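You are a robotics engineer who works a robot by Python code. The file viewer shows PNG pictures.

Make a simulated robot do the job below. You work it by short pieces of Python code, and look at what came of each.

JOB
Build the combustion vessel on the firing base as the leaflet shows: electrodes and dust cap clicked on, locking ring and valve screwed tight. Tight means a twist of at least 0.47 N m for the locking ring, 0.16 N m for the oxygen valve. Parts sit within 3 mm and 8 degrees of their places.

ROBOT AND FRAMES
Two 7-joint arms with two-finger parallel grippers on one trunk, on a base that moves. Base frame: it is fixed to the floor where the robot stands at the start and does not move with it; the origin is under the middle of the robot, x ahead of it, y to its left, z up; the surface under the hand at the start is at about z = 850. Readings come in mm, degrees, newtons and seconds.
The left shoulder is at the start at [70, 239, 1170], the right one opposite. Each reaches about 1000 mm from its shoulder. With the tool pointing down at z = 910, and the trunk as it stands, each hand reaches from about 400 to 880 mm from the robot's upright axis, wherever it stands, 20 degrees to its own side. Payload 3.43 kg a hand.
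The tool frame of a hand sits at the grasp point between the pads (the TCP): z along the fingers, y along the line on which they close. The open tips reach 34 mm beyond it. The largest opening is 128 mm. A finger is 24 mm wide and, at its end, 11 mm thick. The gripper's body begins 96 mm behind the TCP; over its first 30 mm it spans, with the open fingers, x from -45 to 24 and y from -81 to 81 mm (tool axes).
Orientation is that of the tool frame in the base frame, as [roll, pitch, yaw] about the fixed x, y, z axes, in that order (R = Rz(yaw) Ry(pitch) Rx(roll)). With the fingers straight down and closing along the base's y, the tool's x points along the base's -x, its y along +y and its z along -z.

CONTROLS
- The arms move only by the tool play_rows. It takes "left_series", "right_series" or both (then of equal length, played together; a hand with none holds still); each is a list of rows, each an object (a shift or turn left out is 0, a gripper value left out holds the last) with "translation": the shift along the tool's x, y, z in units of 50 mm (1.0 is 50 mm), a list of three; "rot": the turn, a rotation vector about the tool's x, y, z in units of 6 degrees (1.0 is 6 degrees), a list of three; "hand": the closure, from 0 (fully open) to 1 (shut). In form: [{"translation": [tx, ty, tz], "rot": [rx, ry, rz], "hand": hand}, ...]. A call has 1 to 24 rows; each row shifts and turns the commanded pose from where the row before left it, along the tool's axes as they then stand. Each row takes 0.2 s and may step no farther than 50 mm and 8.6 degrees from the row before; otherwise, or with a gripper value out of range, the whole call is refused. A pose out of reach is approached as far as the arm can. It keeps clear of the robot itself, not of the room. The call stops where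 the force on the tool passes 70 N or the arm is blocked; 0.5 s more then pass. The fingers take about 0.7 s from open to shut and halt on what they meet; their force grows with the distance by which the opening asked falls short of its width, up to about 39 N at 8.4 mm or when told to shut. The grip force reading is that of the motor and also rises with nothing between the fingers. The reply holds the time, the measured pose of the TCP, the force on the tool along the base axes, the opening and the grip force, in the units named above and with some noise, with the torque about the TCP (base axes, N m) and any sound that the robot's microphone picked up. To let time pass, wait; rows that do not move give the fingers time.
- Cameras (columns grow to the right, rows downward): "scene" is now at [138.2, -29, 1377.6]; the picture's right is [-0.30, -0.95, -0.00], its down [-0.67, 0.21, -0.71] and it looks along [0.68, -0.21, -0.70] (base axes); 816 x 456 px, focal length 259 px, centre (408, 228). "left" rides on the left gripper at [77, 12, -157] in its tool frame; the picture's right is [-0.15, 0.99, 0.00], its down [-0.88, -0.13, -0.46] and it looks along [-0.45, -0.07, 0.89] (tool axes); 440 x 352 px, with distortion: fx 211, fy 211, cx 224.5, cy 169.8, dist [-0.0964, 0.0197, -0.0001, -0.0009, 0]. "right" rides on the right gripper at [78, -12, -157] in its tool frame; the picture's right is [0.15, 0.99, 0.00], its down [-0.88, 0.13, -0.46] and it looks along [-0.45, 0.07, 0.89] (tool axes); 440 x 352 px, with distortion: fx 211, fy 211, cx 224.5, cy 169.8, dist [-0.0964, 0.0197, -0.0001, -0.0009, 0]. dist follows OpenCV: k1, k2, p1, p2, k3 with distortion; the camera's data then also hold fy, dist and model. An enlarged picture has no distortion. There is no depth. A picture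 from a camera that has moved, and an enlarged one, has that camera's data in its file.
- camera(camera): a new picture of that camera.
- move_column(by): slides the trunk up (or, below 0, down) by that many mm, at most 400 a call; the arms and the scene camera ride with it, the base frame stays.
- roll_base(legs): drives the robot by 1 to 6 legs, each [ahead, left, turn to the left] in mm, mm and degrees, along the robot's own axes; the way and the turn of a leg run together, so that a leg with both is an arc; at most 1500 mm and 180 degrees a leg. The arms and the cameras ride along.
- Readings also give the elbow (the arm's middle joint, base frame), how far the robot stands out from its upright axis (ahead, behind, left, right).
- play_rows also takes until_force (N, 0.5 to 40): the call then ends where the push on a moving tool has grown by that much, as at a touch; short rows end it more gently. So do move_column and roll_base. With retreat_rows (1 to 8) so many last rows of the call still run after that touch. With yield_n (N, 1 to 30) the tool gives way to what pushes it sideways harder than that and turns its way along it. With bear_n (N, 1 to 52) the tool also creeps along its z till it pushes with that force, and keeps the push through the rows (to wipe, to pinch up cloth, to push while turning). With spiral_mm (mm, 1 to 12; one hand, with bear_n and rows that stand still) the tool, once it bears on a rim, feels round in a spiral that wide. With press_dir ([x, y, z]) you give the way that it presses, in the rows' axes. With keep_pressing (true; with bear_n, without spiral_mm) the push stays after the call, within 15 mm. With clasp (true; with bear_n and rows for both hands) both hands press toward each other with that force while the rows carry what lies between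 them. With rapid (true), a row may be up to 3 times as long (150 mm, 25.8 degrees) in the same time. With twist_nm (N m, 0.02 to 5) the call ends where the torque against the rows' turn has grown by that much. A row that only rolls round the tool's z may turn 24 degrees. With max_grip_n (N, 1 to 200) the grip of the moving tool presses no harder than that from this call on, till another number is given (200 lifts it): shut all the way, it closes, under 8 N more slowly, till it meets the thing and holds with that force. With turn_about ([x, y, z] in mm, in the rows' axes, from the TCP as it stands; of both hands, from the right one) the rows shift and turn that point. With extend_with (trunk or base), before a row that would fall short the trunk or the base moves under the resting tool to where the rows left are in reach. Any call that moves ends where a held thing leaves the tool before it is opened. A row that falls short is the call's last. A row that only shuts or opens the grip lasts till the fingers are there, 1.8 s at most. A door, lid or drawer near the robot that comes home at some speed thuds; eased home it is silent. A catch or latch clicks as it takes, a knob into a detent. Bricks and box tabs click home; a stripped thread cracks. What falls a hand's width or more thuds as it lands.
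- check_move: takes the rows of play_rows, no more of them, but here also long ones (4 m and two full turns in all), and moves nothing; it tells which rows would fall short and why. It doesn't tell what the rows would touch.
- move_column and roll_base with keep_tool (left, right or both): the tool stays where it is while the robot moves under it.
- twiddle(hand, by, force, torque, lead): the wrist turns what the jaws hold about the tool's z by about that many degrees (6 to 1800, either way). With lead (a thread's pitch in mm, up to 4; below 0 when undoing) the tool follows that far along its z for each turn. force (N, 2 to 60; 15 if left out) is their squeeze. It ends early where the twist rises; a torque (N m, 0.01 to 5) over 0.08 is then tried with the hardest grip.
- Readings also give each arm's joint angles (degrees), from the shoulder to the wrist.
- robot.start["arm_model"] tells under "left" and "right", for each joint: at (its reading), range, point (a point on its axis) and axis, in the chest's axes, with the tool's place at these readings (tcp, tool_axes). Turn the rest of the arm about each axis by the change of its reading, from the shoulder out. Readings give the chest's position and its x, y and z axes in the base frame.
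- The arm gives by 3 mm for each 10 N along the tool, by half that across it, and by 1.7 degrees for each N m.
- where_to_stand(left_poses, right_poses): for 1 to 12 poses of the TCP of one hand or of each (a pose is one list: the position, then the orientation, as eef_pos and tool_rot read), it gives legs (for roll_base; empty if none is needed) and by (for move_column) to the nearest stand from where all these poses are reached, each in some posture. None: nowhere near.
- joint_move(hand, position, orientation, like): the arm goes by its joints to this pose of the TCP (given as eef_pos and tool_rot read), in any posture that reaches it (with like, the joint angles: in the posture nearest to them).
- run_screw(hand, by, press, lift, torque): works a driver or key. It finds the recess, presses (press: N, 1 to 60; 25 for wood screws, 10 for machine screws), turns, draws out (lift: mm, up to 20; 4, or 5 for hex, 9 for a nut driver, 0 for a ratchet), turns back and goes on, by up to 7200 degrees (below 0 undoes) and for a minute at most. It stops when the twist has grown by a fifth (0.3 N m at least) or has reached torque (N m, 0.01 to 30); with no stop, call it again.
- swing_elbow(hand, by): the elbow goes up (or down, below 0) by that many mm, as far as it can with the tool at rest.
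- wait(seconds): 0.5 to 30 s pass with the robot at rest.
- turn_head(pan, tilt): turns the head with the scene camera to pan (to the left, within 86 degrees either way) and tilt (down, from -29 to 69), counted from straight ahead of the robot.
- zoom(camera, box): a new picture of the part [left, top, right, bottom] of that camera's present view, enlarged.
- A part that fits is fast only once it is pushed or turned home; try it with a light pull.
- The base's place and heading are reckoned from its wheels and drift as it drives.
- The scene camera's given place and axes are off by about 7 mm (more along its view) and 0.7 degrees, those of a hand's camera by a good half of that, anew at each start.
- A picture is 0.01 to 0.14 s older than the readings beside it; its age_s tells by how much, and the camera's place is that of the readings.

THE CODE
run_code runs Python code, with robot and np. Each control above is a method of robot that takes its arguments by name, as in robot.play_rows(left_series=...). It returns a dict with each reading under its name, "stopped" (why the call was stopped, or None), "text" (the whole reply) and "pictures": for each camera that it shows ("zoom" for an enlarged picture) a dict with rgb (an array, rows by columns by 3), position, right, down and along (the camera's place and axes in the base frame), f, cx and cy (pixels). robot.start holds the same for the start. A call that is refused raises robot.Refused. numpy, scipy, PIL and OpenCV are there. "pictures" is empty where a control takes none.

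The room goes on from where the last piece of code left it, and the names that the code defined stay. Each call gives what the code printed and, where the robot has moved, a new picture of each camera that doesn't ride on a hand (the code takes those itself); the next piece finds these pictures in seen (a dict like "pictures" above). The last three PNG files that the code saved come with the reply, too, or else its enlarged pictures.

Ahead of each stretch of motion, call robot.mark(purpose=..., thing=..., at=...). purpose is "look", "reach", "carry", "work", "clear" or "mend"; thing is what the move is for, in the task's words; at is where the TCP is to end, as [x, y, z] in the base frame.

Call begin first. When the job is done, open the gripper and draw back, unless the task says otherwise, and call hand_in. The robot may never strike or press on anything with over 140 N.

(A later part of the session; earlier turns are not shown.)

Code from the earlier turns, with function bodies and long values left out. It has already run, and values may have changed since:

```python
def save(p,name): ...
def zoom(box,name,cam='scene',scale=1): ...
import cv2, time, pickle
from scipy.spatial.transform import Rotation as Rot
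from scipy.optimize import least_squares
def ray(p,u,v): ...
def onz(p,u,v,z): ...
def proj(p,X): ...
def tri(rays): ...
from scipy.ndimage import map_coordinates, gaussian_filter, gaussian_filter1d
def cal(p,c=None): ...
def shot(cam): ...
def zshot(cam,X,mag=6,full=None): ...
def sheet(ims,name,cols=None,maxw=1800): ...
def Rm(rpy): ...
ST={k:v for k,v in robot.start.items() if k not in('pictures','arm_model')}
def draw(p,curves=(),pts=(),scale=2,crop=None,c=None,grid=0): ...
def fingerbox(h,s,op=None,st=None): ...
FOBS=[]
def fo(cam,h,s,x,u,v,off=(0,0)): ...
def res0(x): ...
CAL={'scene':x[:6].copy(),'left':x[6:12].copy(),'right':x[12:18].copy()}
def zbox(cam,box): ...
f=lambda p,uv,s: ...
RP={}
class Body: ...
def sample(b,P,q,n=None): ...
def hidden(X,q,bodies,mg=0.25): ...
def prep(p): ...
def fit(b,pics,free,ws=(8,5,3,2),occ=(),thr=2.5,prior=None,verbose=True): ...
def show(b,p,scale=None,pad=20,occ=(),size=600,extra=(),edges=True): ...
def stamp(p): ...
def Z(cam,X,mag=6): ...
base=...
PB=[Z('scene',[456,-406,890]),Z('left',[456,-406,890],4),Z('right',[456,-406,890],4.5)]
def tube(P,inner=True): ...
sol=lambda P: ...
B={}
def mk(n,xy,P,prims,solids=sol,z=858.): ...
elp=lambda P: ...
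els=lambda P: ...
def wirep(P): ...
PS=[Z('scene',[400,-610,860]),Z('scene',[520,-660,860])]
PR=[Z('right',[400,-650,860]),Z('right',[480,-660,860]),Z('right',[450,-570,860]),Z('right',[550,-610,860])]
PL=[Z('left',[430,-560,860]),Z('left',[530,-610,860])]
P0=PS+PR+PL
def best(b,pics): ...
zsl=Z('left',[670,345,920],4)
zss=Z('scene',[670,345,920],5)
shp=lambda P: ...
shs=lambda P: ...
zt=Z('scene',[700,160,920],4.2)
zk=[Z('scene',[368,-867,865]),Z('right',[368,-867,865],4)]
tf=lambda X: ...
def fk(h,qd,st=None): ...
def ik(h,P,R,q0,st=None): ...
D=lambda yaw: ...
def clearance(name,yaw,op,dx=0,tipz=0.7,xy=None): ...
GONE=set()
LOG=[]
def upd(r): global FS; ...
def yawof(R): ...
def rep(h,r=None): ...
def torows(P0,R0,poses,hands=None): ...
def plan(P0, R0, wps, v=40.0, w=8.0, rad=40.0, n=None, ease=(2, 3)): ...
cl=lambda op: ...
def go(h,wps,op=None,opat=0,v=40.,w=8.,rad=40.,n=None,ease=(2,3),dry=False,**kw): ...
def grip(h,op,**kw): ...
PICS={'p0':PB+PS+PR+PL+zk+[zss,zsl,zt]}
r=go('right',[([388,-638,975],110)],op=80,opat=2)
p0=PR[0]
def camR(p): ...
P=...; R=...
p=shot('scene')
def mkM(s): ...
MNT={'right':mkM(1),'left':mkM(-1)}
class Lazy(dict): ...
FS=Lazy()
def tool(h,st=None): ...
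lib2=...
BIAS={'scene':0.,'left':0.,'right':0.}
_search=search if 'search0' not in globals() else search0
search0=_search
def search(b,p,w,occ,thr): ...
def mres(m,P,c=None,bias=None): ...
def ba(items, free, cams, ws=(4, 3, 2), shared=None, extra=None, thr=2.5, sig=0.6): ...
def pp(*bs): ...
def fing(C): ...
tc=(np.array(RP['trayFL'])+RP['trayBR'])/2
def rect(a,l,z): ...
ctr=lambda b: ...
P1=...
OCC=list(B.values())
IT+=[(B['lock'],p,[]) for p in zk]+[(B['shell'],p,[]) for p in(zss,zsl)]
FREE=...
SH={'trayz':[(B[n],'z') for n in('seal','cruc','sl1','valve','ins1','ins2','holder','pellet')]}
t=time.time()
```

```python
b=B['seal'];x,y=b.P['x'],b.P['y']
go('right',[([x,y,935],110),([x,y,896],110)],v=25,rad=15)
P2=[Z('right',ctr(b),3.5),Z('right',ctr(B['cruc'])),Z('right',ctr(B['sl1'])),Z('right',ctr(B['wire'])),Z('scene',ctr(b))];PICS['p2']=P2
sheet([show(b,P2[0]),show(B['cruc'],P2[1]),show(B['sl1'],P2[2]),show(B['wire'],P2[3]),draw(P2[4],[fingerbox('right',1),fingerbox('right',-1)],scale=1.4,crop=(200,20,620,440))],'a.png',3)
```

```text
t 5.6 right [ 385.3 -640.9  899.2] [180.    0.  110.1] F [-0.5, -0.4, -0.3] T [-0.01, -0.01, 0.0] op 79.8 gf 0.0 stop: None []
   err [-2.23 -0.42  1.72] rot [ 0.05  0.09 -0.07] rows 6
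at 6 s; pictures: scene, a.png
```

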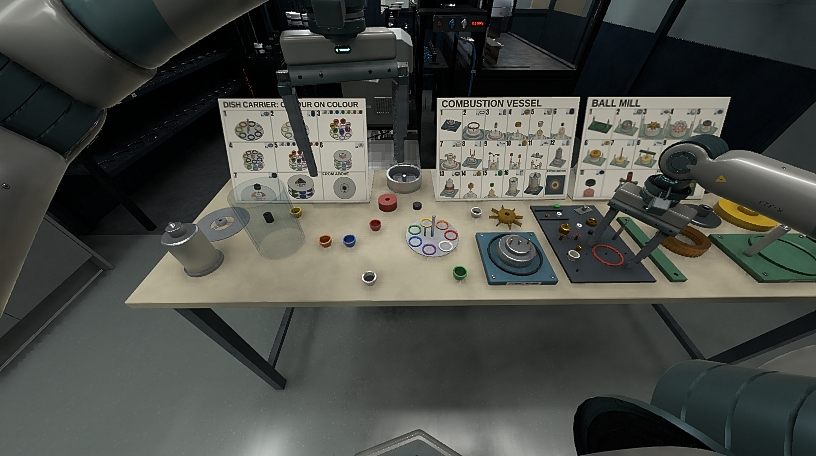

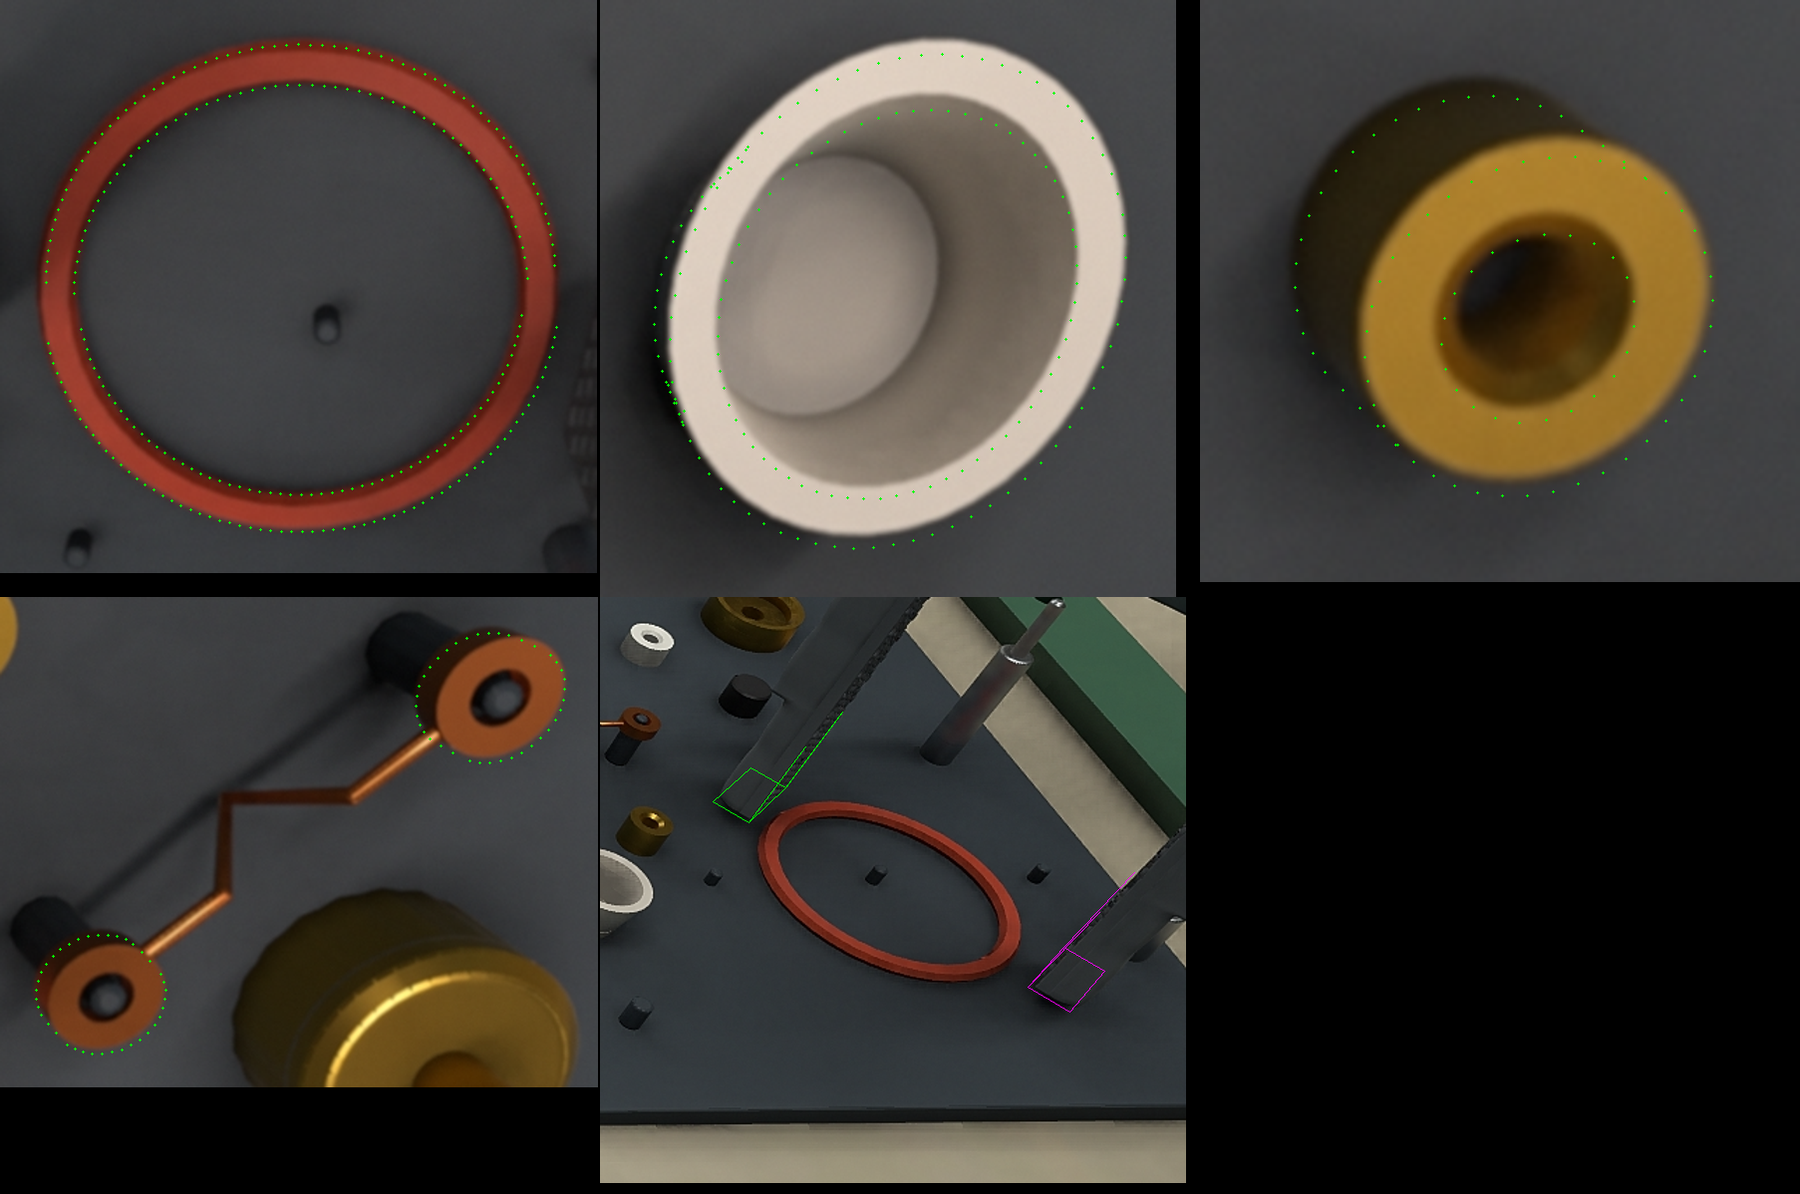

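```python
print(FS['right']['position'],[p['position'] for p in P2],shot('right')['position'])
print({k:ST[k] for k in('chest position','chest axes','right_joint angles','right_elbow','robot x, y, heading')})
print(fk('right',ST['right_joint angles'])[0])
print(P2[4]['position'],P2[4]['along']*100)
```

```text
[ 349.3 -570.2 1055.2] [array([ 349.3, -570.2, 1055.2]), array([ 349.3, -570.2, 1055.2]), array([ 349.3, -570.2, 1055.2]), array([ 349.3, -570.2, 1055.2]), array([ 137.9,  -29.5, 1376.7])] [ 349.3 -570.2 1055.2]
{'chest position': [3.8, -2.3, 1168.7], 'chest axes': [[1.0, 0.0, -0.0031], [0.0, 1.0, 0.0024], [0.0031, -0.0024, 1.0]], 'right_joint angles': [119.7, 98.8, -120.1, 108.1, -94.4, 90.5, -99.5], 'right_elbow': [49.9, -666.9, 1136.9], 'robot x, y, heading': [1.3, 0.6, 0.3]}
[ 383.22 -638.02  901.68]
[ 137.9  -29.5 1376.7] [ 68.02 -21.2  -70.17]
at 6 s; pictures: none, as the robot has not moved
```

```python
def step(h,target,n=3,R=None,still=0,op=None,**kw):
    P0,R0=tool(h);R=R0 if R is None else (D(R) if np.isscalar(R) else R);target=np.array(target,float);rv=Rot.from_matrix(R@R0.T).as_rotvec()
    poses=[(P0+(target-P0)*(k+1)/n,Rot.from_rotvec(rv*(k+1)/n).as_matrix()@R0) for k in range(n)];poses+=[poses[-1]]*still
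    r=upd(robot.play_rows(**{h+'_series':torows(P0,R0,poses,None if op is None else [cl(op)]*len(poses))},**kw));rep(h)
    P,R1=tool(h);print('   at',P,'err',P-target,'rot',np.degrees(Rot.from_matrix(R1@R.T).as_rotvec()));return r
r=step('right',[x,y,889.5],n=6,R=110,still=2,until_force=2.5)
print(r['text'][:400])
```

```text
t 7.7 right [ 391.2 -638.5  892.2] [180.    0.1 110.2] F [0.0, -0.8, 1.6] T [-0.07, 0.08, 0.03] op 79.8 gf 0.2 stop: stopped in row 8 (right hand): the force on the tool changed by as much as was asked; the commanded pose now lies on the row's line, as far along as the tool got []
   at [ 391.55 -638.96  890.34] err [ 2.72 -0.23  0.84] rot [ 0.02 -0.02  0.04]
time_s: 7.7
left_eef_pos: [519.1, -61.3, 1177.4]
left_tool_rot: [179.9, -0.2, -179.9]
left_wrist_force: [0.3, 0.5, 0.4]
left_mean force: [-0.23, -0.08, 0.33]
left_torque: [-0.03, 0.02, -0.01]
left_opening: 127.9
left_gripper_force: 0.1
left_joint angles: [104.4, 5.9, -69.7, 90.2, -74.6, 111.1, -90.2]
left_elbow: [481.9, 256.3, 1286.3]
right_eef_pos: [391.2, -638.5, 892.2]
right_tool_rot: [180.0, 0
at 8 s; pictures: scene
```

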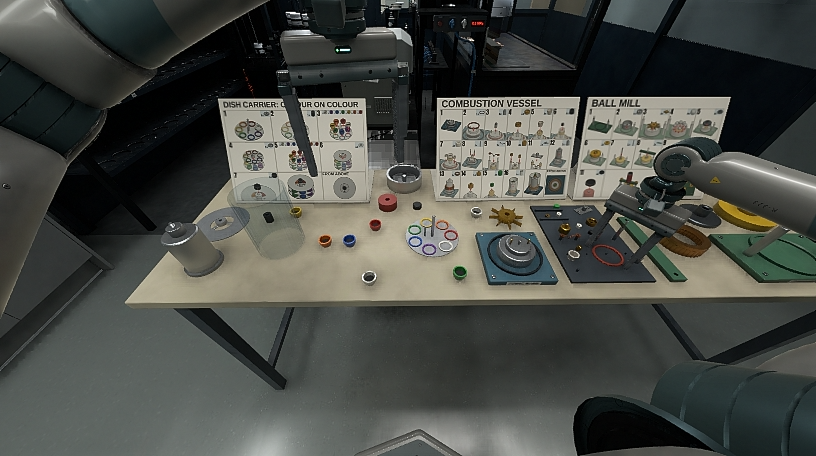

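```python
print(tool('left')[0],tool('right')[0],FS['scene']['position'],ST['chest position'])
r=upd(robot.wait(seconds=0.5));rep('right');print(r['right_mean force'],r['left_eef_pos'],r['chest position'],r['right_joint angles'],LOG[-2]['right_joint angles'])
print(tool('left')[0],tool('right')[0],FS['scene']['position'])
z=Z('scene',ctr(b),6);sheet([draw(z,[fingerbox('right',1),fingerbox('right',-1)],scale=4,crop=(250,90,580,340))],'a.png')
```

```text
[ 518.86  -61.37 1177.48] [ 391.55 -638.96  890.34] [ 137.9  -29.5 1376.7] [3.8, -2.3, 1168.8]
t 8.2 right [ 391.2 -638.4  892.2] [180.    0.1 110.2] F [1.0, -0.8, 1.5] T [-0.05, 0.04, 0.01] op 79.8 gf 0.0 stop: None []
[0.28, -0.7, 1.36] [519.0, -61.3, 1177.5] [3.8, -2.3, 1168.8] [118.8, 98.0, -120.8, 107.7, -94.5, 88.9, -99.3] [118.8, 98.0, -120.8, 107.7, -94.5, 88.9, -99.3]
[ 518.8   -61.37 1177.59] [ 391.56 -638.95  890.33] [ 137.9  -29.5 1376.7]
at 8 s; pictures: scene, a.png
```

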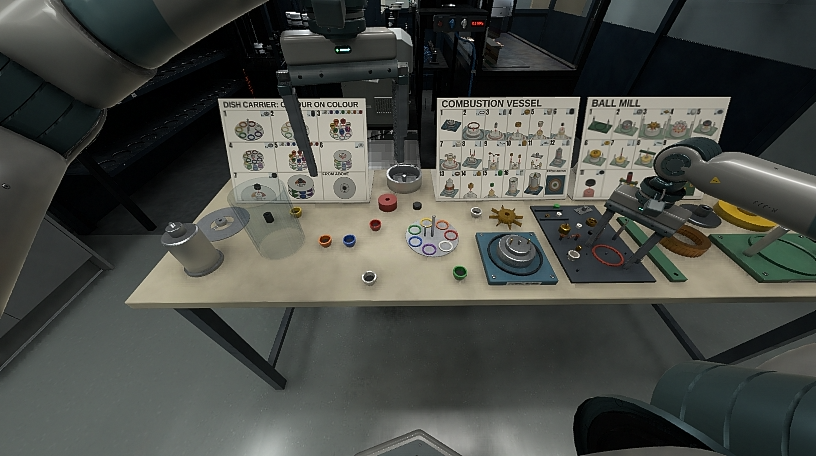

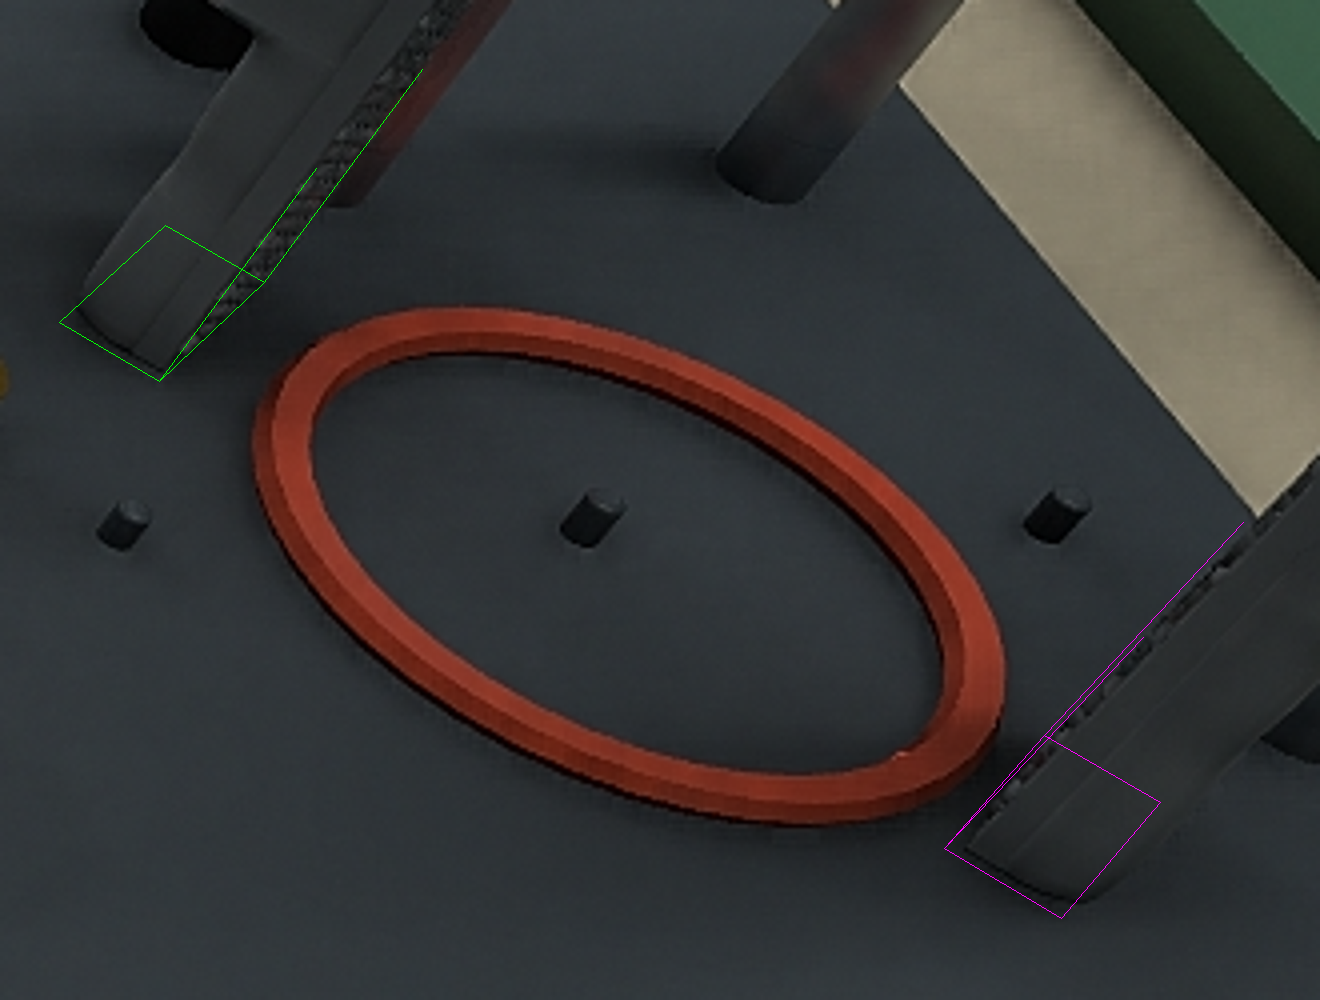

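```python
TIP=33.2
P,R=tool('right')
rows=torows(P,R,[(np.array([x,y,P[2]+0.9]),D(110))])+[dict(hand=1.0)]
r=upd(robot.play_rows(right_series=rows,max_grip_n=15));rep('right');print(tool('right')[0])
def inhand(b,h,P=None,R=None):
    # copy of a world body, expressed in the (upright) hand frame
    T,Rt=tool(h);Rt=Rt@np.diag([1,-1,-1.]);o,Rb=b.frame(b.P);o=Rt.T@(o-T);Rr=Rt.T@Rb
    return Body(b.name+'_h',dict(b.P,x=o[0],y=o[1],z=o[2],tx=0.,ty=0.,yaw=yawof(Rr)),b.prims,b.solids,hand=h)
def wpos(b,dz=0):
    o,R=b.frame(b.P,{'tool':{h:tool(h) for h in([b.hand] if b.hand else [])}});return o+R[:,2]*dz
H=inhand(B['seal'],'right');pp(H)
P3=[Z('right',wpos(H),3.5),Z('scene',wpos(H))]
fit(H,P3,'x y z tx ty',ws=(8,5,3,2))
sheet([show(H,p) for p in P3],'a.png')
```

```text
t 9.3 right [ 387.1 -639.2  892. ] [180.   -0.1 110.2] F [-0.3, 0.1, 0.5] T [0.0, 0.02, 0.01] op 68.4 gf 14.2 stop: None []
[ 388.84 -639.09  889.33]
seal_h {'yaw': np.float64(-110.01), 'x': np.float64(0.23), 'y': np.float64(-0.18), 'z': np.float64(-32.12), 'r': 34.35, 'ri': 30.18, 'h': 3.46}
seal_h {'x': 0.27, 'y': 0.67, 'z': -31.63, 'tx': 0.08, 'ty': -0.63} n [257, 136] med [0.54, 0.52]
at 9 s; pictures: scene, a.png
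```

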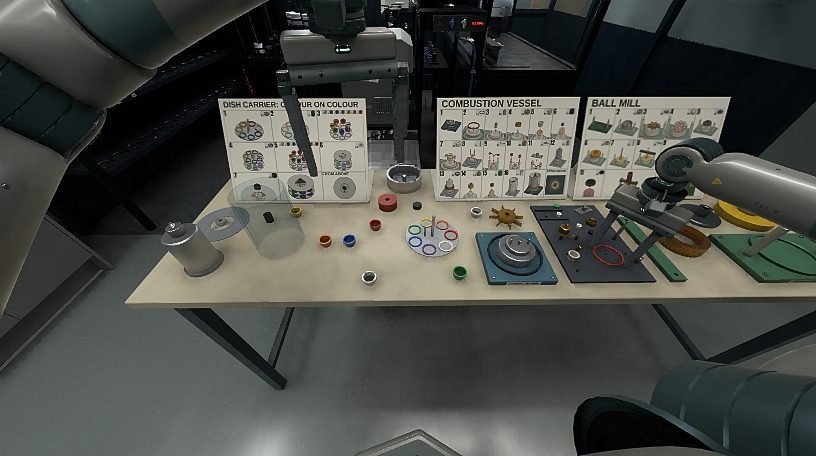

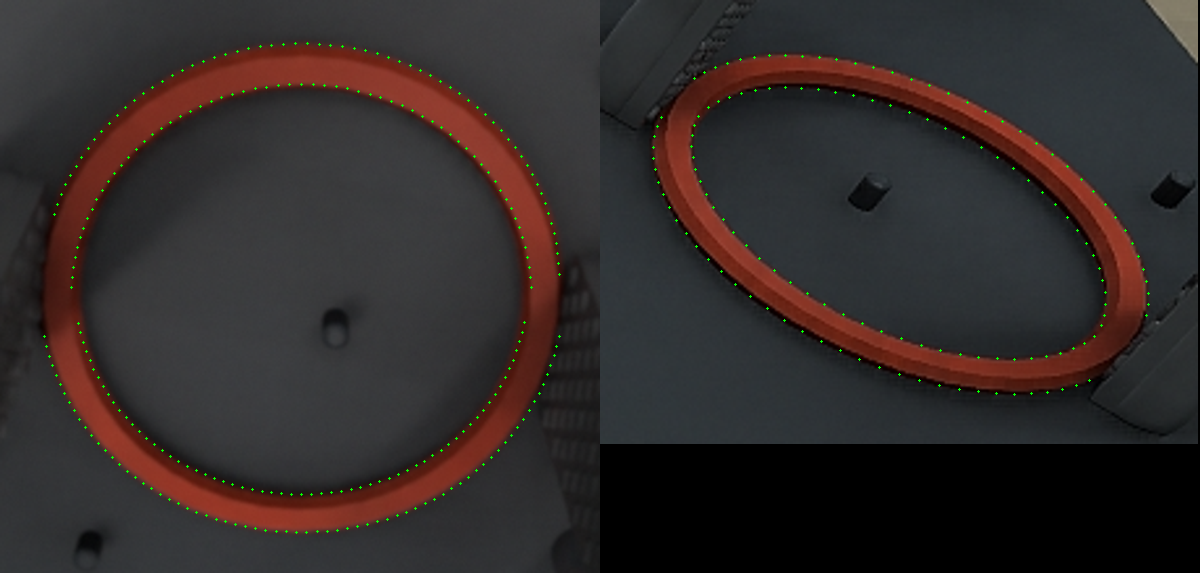

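```python
P3+=[Z('right',ctr(B[n])) for n in('cruc','sl1','wire')];PICS['p3']=P3[2:]
def poseoff(items,ws=(8,5,3,2),rot=False):
    # world shift of the camera that best explains the pictures
    d=np.zeros(6)
    def sh(p,d):
        q=dict(p);Rr=Rot.from_rotvec(np.radians(d[3:])).as_matrix();q['position']=p['position']+d[:3]
        for k in('right','down','along'):q[k]=Rr@p[k]
        return q
    for w in ws:
        M=[(search(b,sh(p,d),w,[b]+[o for o in occ if o is not b],2.5),p) for b,p,occ in items]
        def f(x):
            x=np.r_[x,np.zeros(6-len(x))];return np.concatenate([mres(dict(m,p=sh(p,x)),m['b'].P) for m,p in M])
        s=least_squares(f,d[:6 if rot else 3],loss='cauchy',f_scale=max(w/4,.6));d[:len(s.x)]=s.x
    return d,np.median(np.abs(s.fun))
print('p1',poseoff([(B['cruc'],P1[1],[]),(B['sl1'],P1[1],[]),(B['wire'],P1[2],[]),(B['seal'],P1[0],[])]))
print('p2',poseoff([(B['cruc'],P2[1],[]),(B['sl1'],P2[2],[]),(B['wire'],P2[3],[])]))
print('p3',poseoff([(B['cruc'],P3[2],[]),(B['sl1'],P3[3],[]),(B['wire'],P3[4],[])]))
print(shot('right')['position'],P3[0]['position'],ST['chest position'],ST['right_joint angles'])
P,R=tool('right');ims=[]
for s in(-1,1):
    z=Z('right',P+R@[0,s*36,28],5);ims.append(draw(z,[fingerbox('right',s)],grid=50))
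ims=[im.point(lambda v:int(255*(v/255)**0.55)) for im in ims]
sheet(ims,'a.png')
```

```text
p1 (array([-0.02, -0.  ,  0.04,  0.  ,  0.  ,  0.  ]), np.float64(0.21276547059515089))
p2 (array([ 0.64, -0.48, -0.23,  0.  ,  0.  ,  0.  ]), np.float64(0.2594942061050163))
p3 (array([-0.15,  0.56,  1.57,  0.  ,  0.  ,  0.  ]), np.float64(0.20958708679925747))
[ 351.7 -570.5 1047. ] [ 351.7 -570.5 1047. ] [3.9, -2.3, 1168.8] [118.7, 98.4, -120.5, 108.0, -94.5, 89.2, -99.4]
at 9 s; pictures: a.png
```

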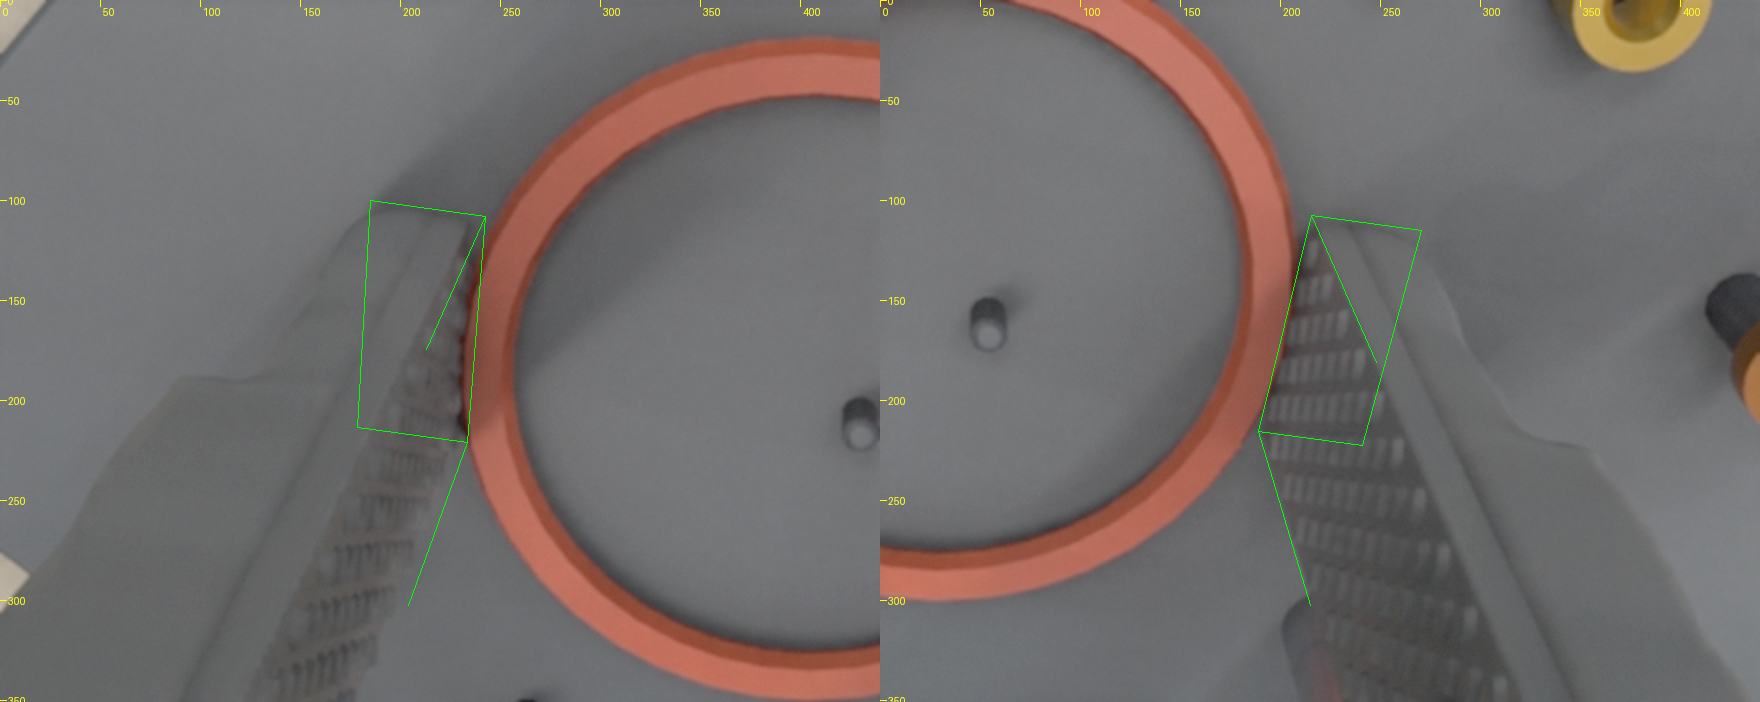

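```python
mot2=r'''
CMD={'right':None,'left':None}
def go(h,wps,op=None,opat=0,v=40.,w=8.,rad=40.,n=None,ease=(2,3),dry=False,still=0,frm=None,**kw):
    P0,R0=tool(h) if frm is None else frm
    poses=plan(P0,R0,[(np.array(p,float),(D(r) if np.isscalar(r) else r)) for p,r in wps],v,w,rad,n,ease);poses+=[poses[-1]]*still
    ops=op if isinstance(op,dict) else ({opat:op} if op is not None else {})
    hands=[cl(ops[k]) if k in ops else None for k in range(len(poses))];rows=torows(P0,R0,poses,hands)
    if dry:print(len(rows),'rows',robot.check_move(**{h+'_series':rows[:24]})['text']);return poses
    for k in range(0,len(rows),24):
        r=upd(robot.play_rows(**{h+'_series':rows[k:k+24]},**kw))
        if r['stopped']:break
    rep(h);print('   at',tool(h)[0],'err',tool(h)[0]-poses[-1][0],'rot',np.degrees(Rot.from_matrix(tool(h)[1]@poses[-1][1].T).as_rotvec()),'rows',len(rows));return r
'''
exec(mot2)
BC=np.array([base.P['x'],base.P['y'],base.P['z']])
robot.mark(purpose='carry',thing='seal ring',at=[BC[0],BC[1],926])
P,R=tool('right')
r=go('right',[([P[0],P[1],985],110),([BC[0],BC[1],985],110),([BC[0],BC[1],946],110)],rad=45,still=1)
P4=[Z('right',BC+[0,0,-10],2.2),Z('right',BC+[0,0,0],4),Z('right',BC+[0,0,4],6),Z('scene',BC+[0,0,-10]),Z('left',BC+[0,0,-10],4.5)];PICS['p4']=P4
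sheet([show([base,H],p,size=600) for p in P4],'a.png',3)
```

```text
t 12.3 right [ 455.3 -406.9  951.2] [179.8   0.3 110. ] F [0.3, 0.1, 0.2] T [0.03, 0.03, 0.0] op 68.4 gf 14.4 stop: None []
   at [ 455.43 -405.36  948.44] err [-1.82  1.67  2.44] rot [-0.2  -0.22 -0.08] rows 13
at 12 s; pictures: scene, a.png
```

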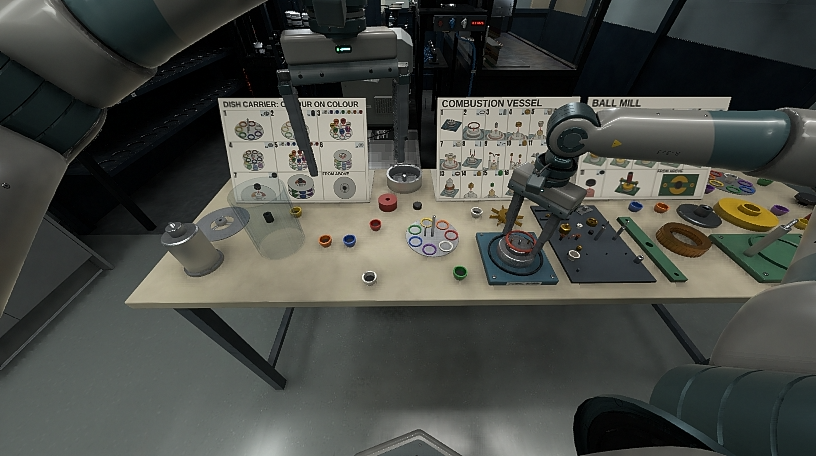

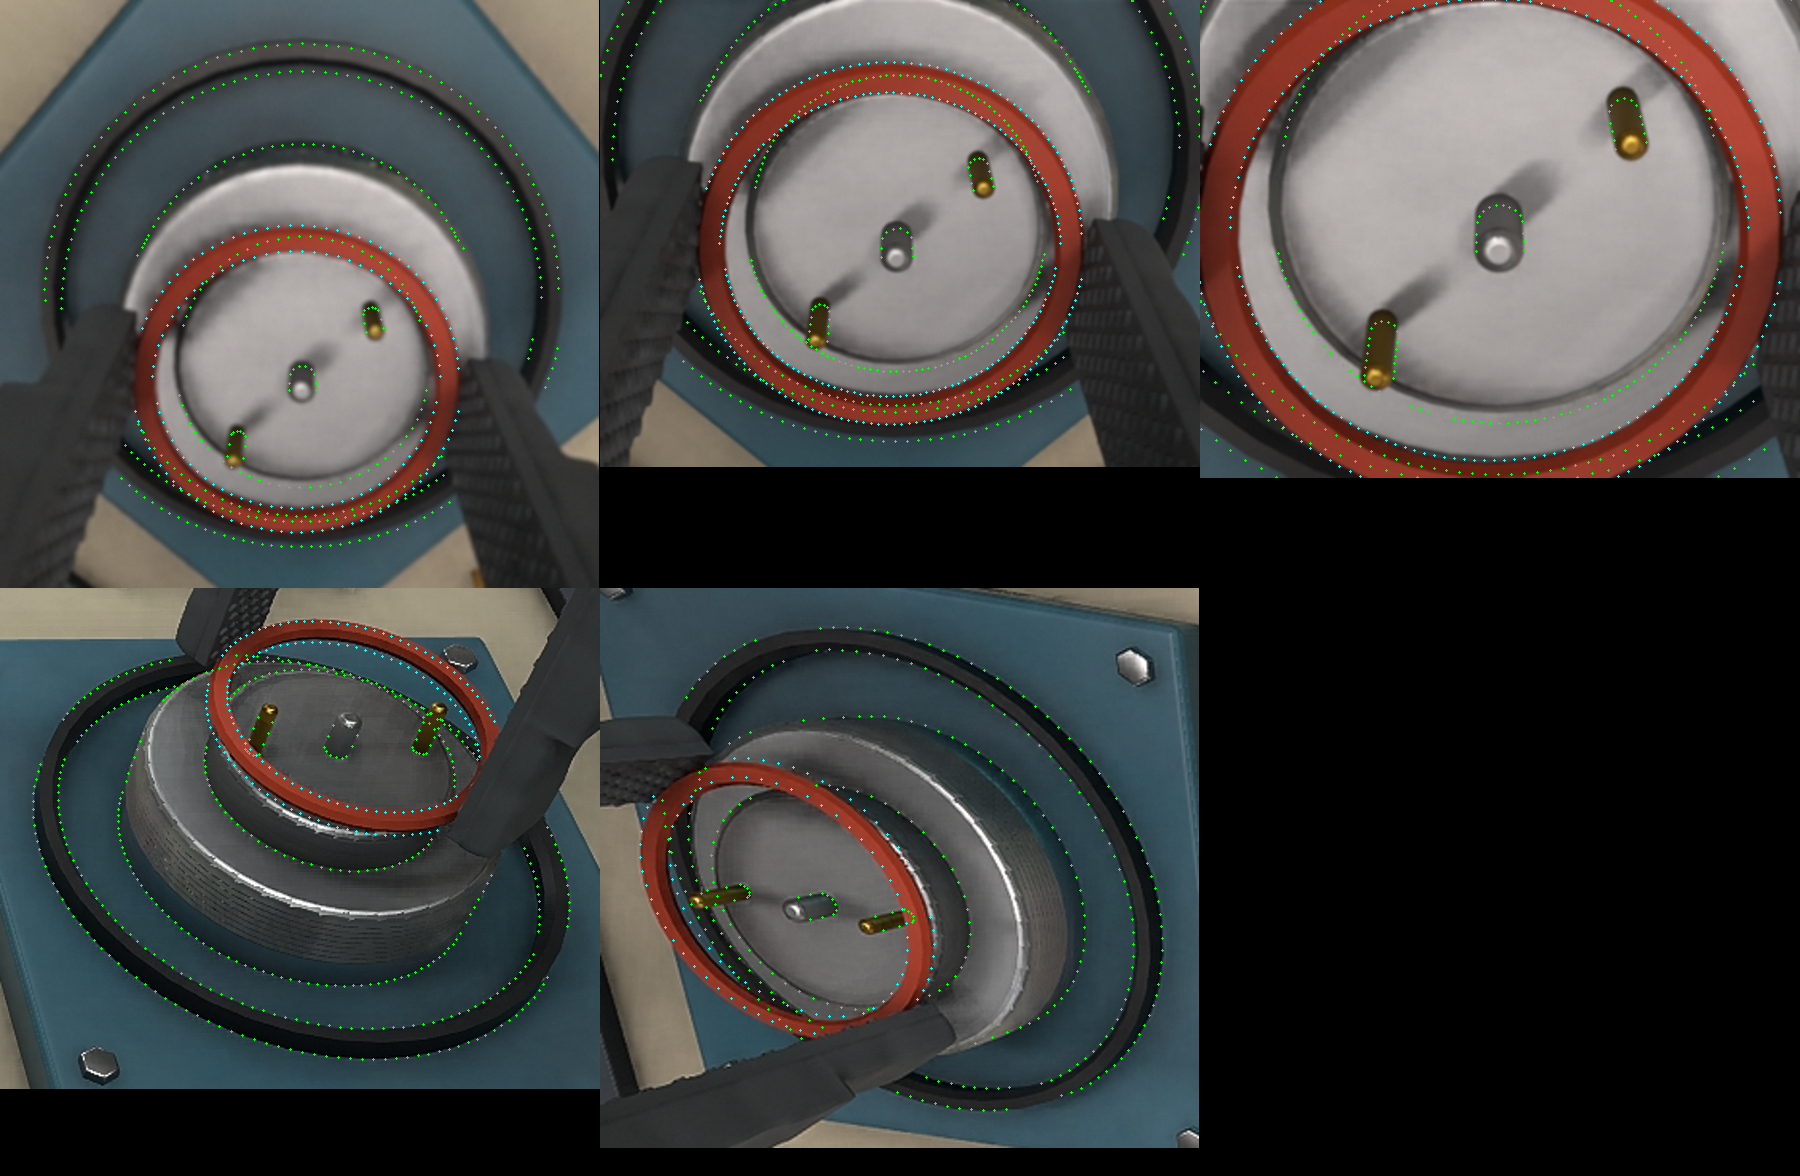

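```python
def toworld(H):
    o,R=H.frame(H.P,{'tool':{H.hand:tool(H.hand)}});yw=yawof(R);rv=np.degrees(Rot.from_matrix(R@Rot.from_euler('z',-yw,degrees=True).as_matrix()).as_rotvec())
    return Body(H.name[:-2],dict(H.P,x=o[0],y=o[1],z=o[2],tx=rv[0],ty=rv[1],yaw=yw),H.prims,H.solids)
for nm,ps in(('right',P4[:3]),('scene',P4[3:4]),('left',P4[4:5])):
    print(nm,poseoff([(base,p,[]) for p in ps],ws=(10,6,3,2)),poseoff([(base,p,[]) for p in ps],ws=(10,6,3,2),rot=True))
W=toworld(H);pp(W);fit(W,P4[3:],'x y z tx ty',ws=(5,3,2))
H2=Body('s_h',dict(H.P),H.prims,H.solids,'right');fit(H2,P4[1:3],'x y z tx ty',ws=(5,3,2));pp(toworld(H2))
print(ST['chest position'],FS['scene']['position'],tool('left')[0],ST['left_eef_pos'])
```

```text
right (array([ 0.9 , -1.03,  0.3 ,  0.  ,  0.  ,  0.  ]), np.float64(0.5753775630209452)) (array([ 1.37, -1.8 ,  0.63,  0.2 ,  0.12, -0.02]), np.float64(0.511081062589479))
scene (array([-0.4 ,  0.23,  0.47,  0.  ,  0.  ,  0.  ]), np.float64(0.36444095707708846)) (array([ 3.17, -5.11,  7.07,  0.53,  0.56,  0.17]), np.float64(0.3639123273742456))
left (array([-0.08,  0.37,  0.7 ,  0.  ,  0.  ,  0.  ]), np.float64(0.31967390542610985)) (array([ 1.13, -3.69,  4.19,  0.54,  0.17,  0.02]), np.float64(0.3059006787476599))
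seal {'tx': np.float64(0.36), 'ty': np.float64(0.07), 'yaw': np.float64(-0.09), 'x': np.float64(454.83), 'y': np.float64(-405.44), 'z': np.float64(916.81), 'r': 34.35, 'ri': 30.18, 'h': 3.46}
seal {'x': 456.06, 'y': -407.09, 'z': 916.01, 'tx': -0.13, 'ty': -0.02} n [154, 100] med [0.24, 0.41]
s_h {'x': 0.1, 'y': 0.73, 'z': -32.14, 'tx': 0.02, 'ty': -0.95} n [269, 203] med [0.42, 0.62]
s {'tx': np.float64(0.69), 'ty': np.float64(0.12), 'yaw': np.float64(-0.09), 'x': np.float64(454.84), 'y': np.float64(-405.63), 'z': np.float64(916.3), 'r': 34.35, 'ri': 30.18, 'h': 3.46}
[5.0, -3.4, 1168.9] [ 138.8  -28.8 1376.3] [ 518.92  -61.29 1177.61] [519.1, -61.2, 1177.6]
at 12 s; pictures: none, as the robot has not moved
```

```python
def seq(h,deltas,R=None,op=None,**kw):
    # deltas: cumulative world offsets from the present pose, one per row; the turn to R is done in the first row(s)
    P0,R0=tool(h);R=R0 if R is None else (D(R) if np.isscalar(R) else R)
    poses=[(P0+np.array(d,float),R) for d in deltas];ops=op if isinstance(op,dict) else ({0:op} if op is not None else {})
    r=upd(robot.play_rows(**{h+'_series':torows(P0,R0,poses,[cl(ops[k]) if k in ops else None for k in range(len(poses))])},**kw));rep(h)
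    P,R1=tool(h);print('   at',P,'moved',P-P0,'rot',np.degrees(Rot.from_matrix(R1@R.T).as_rotvec()));return r
dx,dy=1.3,-0.2
r=seq('right',[[dx,dy,-z] for z in(2,5,9,13,17,20,22,23.5,25,26)],R=110,until_force=3)
P5=[Z('right',BC+[0,0,0],4),Z('scene',BC+[0,0,-10]),Z('left',BC+[0,0,-10],4.5)]
sheet([show([base],p,size=600) for p in P5],'a.png',3)
```

```text
t 14.5 right [ 457.4 -407.1  928.5] [179.9   0.2 110. ] F [-1.2, 1.3, 0.9] T [0.03, 0.04, -0.03] op 68.4 gf 14.5 stop: stopped in row 9 (right hand): the force on the tool changed by as much as was asked; the commanded pose now lies on the row's line, as far along as the tool got []
   at [ 458.76 -406.31  929.02] moved [  3.33  -0.95 -19.42] rot [-0.06  0.   -0.14]
at 14 s; pictures: scene, a.png
```

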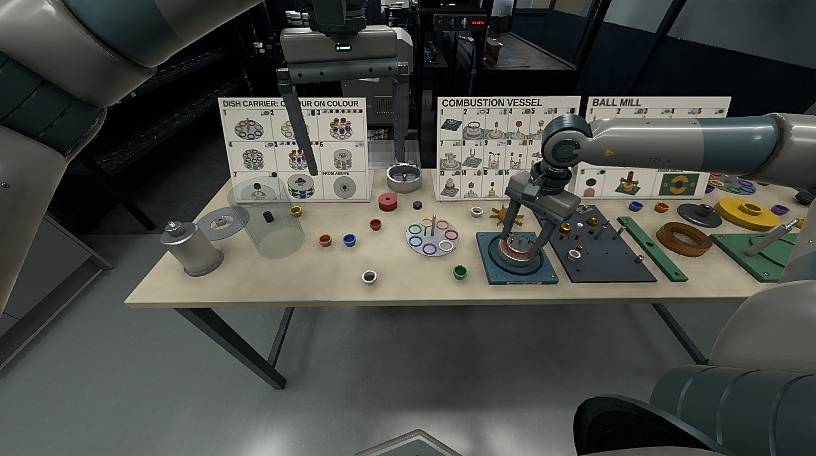

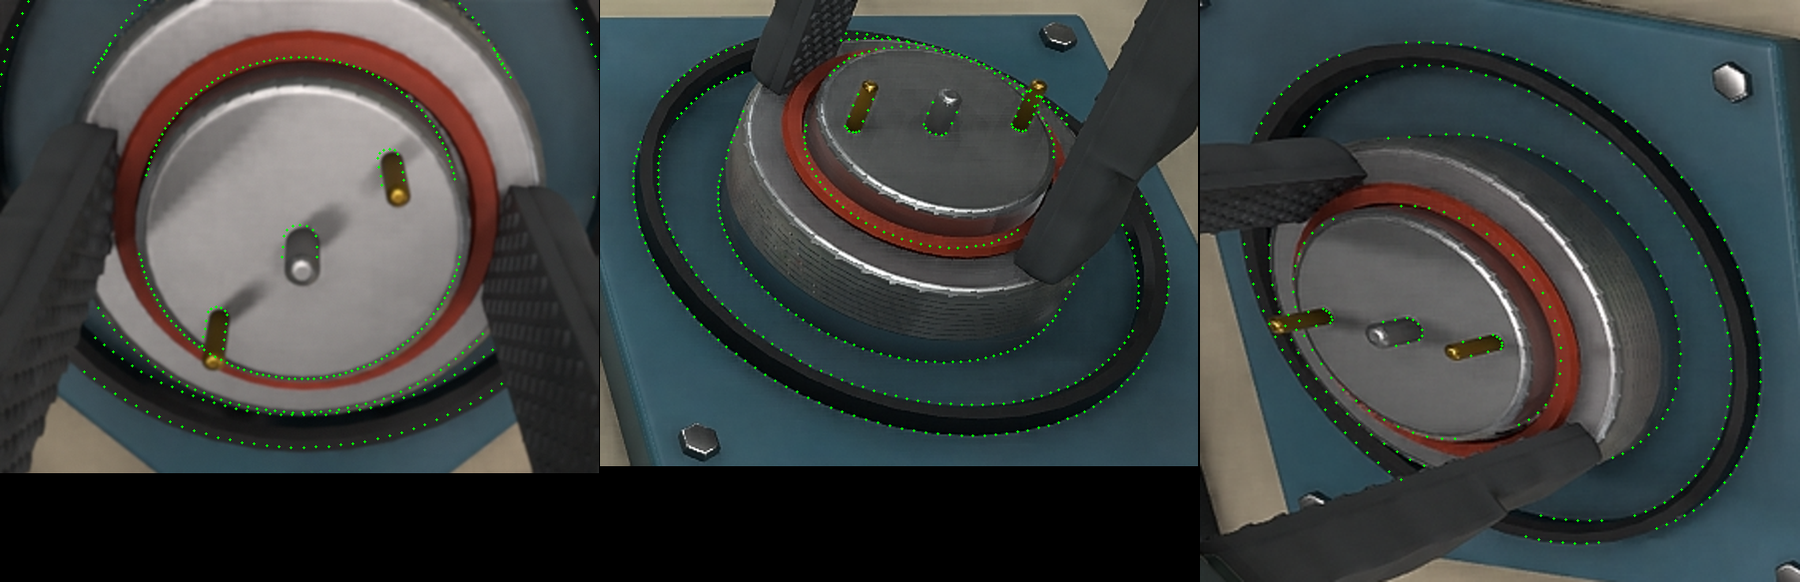

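```python
print(poseoff([(base,P5[0],[])],ws=(10,6,3,2)))
W=toworld(H2);pp(W);W.P.update(tx=0,ty=0);fit(W,P5[1:],'x y z tx ty',ws=(10,6,4,3,2),occ=[base])
print(shot('right')['position'],P5[0]['position'],ST['chest position'],FS['scene']['position'])
sheet([show([W],p,size=800,occ=[base]) for p in P5[1:]],'a.png',2)
```

```text
(array([-0.3 , -0.38, -1.64,  0.  ,  0.  ,  0.  ]), np.float64(0.5434402868979344))
s {'tx': np.float64(0.83), 'ty': np.float64(0.34), 'yaw': np.float64(-0.15), 'x': np.float64(458.04), 'y': np.float64(-406.5), 'z': np.float64(896.88), 'r': 34.35, 'ri': 30.18, 'h': 3.46}
s {'x': 458.1, 'y': -406.27, 'z': 896.45, 'tx': -0.33, 'ty': -2.3} n [117, 71] med [0.3, 0.44]
[ 421.3 -337.  1086.3] [ 421.3 -337.  1086.3] [4.7, -2.3, 1166.4] [ 138.6  -28.5 1374.8]
at 14 s; pictures: a.png
```

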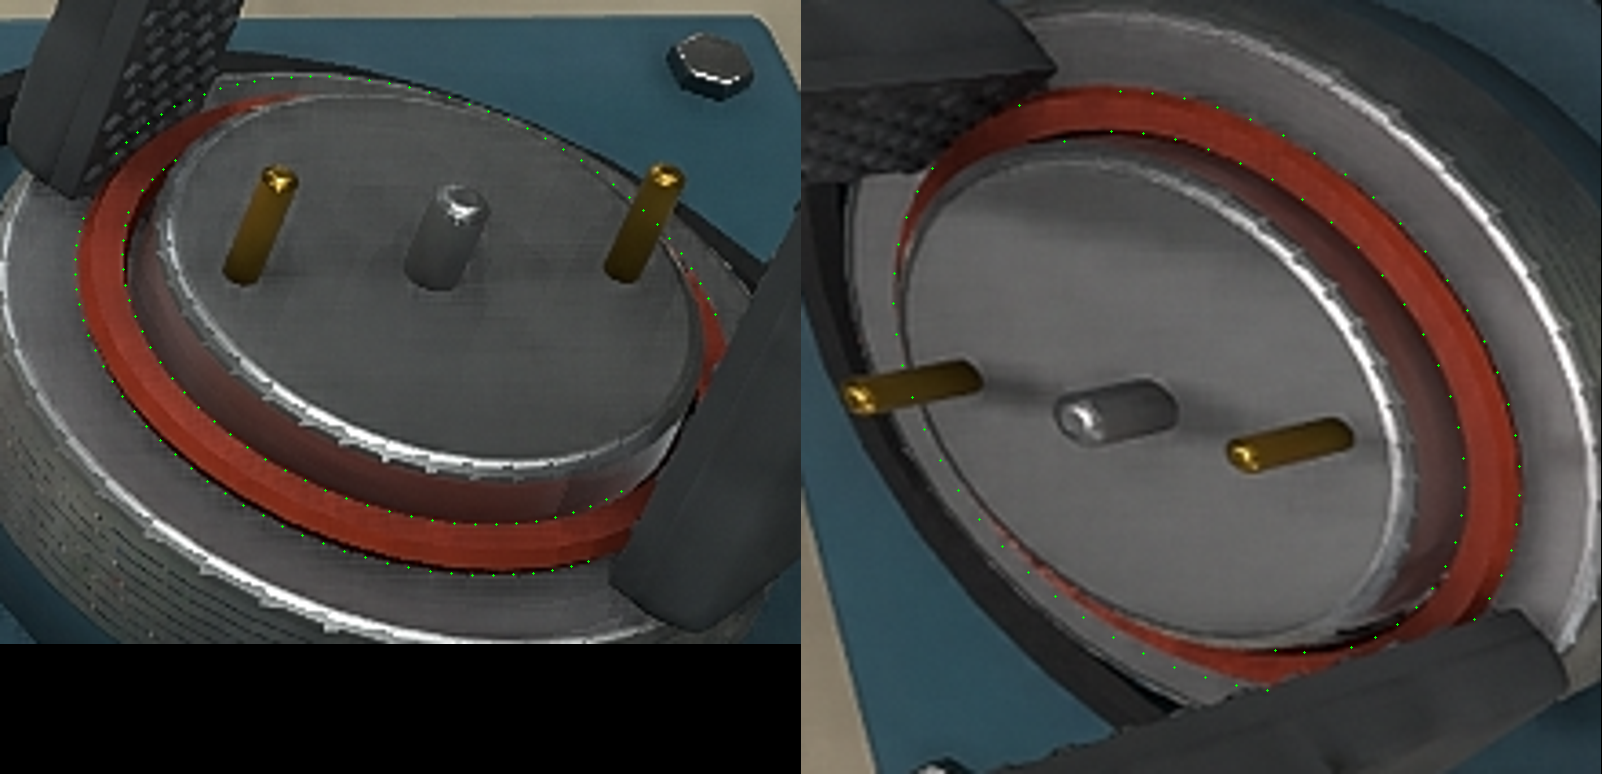

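```python
GONE.add('seal')
b=B['post'];b.P.update(z=857.2,x=352.2,y=-690.3)
fit(b,best(b,P0)+best(b,P1),'x y',ws=(4,3,2),occ=OCC)
Y=73.2
robot.mark(purpose='clear',thing='seal ring',at=[458,-406,975])
grip('right',77,max_grip_n=200)
robot.mark(purpose='reach',thing='crucible post',at=[b.P['x'],b.P['y'],898])
P,R=tool('right')
r=go('right',[([P[0],P[1],990],110),([b.P['x'],b.P['y'],985],Y),([b.P['x'],b.P['y'],922],Y)],op={5:26},rad=40,still=1)
P6=[Z('right',ctr(b)),Z('right',ctr(B['cruc'])),Z('right',ctr(B['sl1'])),Z('right',ctr(B['wire'])),Z('right',ctr(B['el1']),5),Z('right',ctr(B['pellet'])),Z('right',ctr(B['holder'])),Z('right',ctr(B['ins2'])),Z('scene',BC)];PICS['p6']=P6
sheet([show(B[n],p,size=580) for n,p in zip(['post','cruc','sl1','wire','el1','pellet','holder','ins2'],P6)]+[show(base,P6[-1],size=580)],'a.png',3)
```

```text
post {'x': 351.69, 'y': -690.78} n [36, 36] med [0.87, 0.58]
t 15.0 right [ 457.8 -407.7  928.7] [179.9   0.1 110. ] F [0.2, 0.6, 0.3] T [0.01, 0.05, -0.04] op 77.2 gf 0.1 stop: None []
t 18.2 right [ 350.5 -690.3  924.6] [-179.9   -0.1   73.2] F [-0.1, -0.5, -0.4] T [-0.02, -0.02, 0.02] op 26.4 gf 0.0 stop: None []
   at [ 350.69 -689.38  921.48] err [-1.01  1.4  -0.52] rot [0.13 0.03 0.  ] rows 14
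at 18 s; pictures: scene, a.png
```

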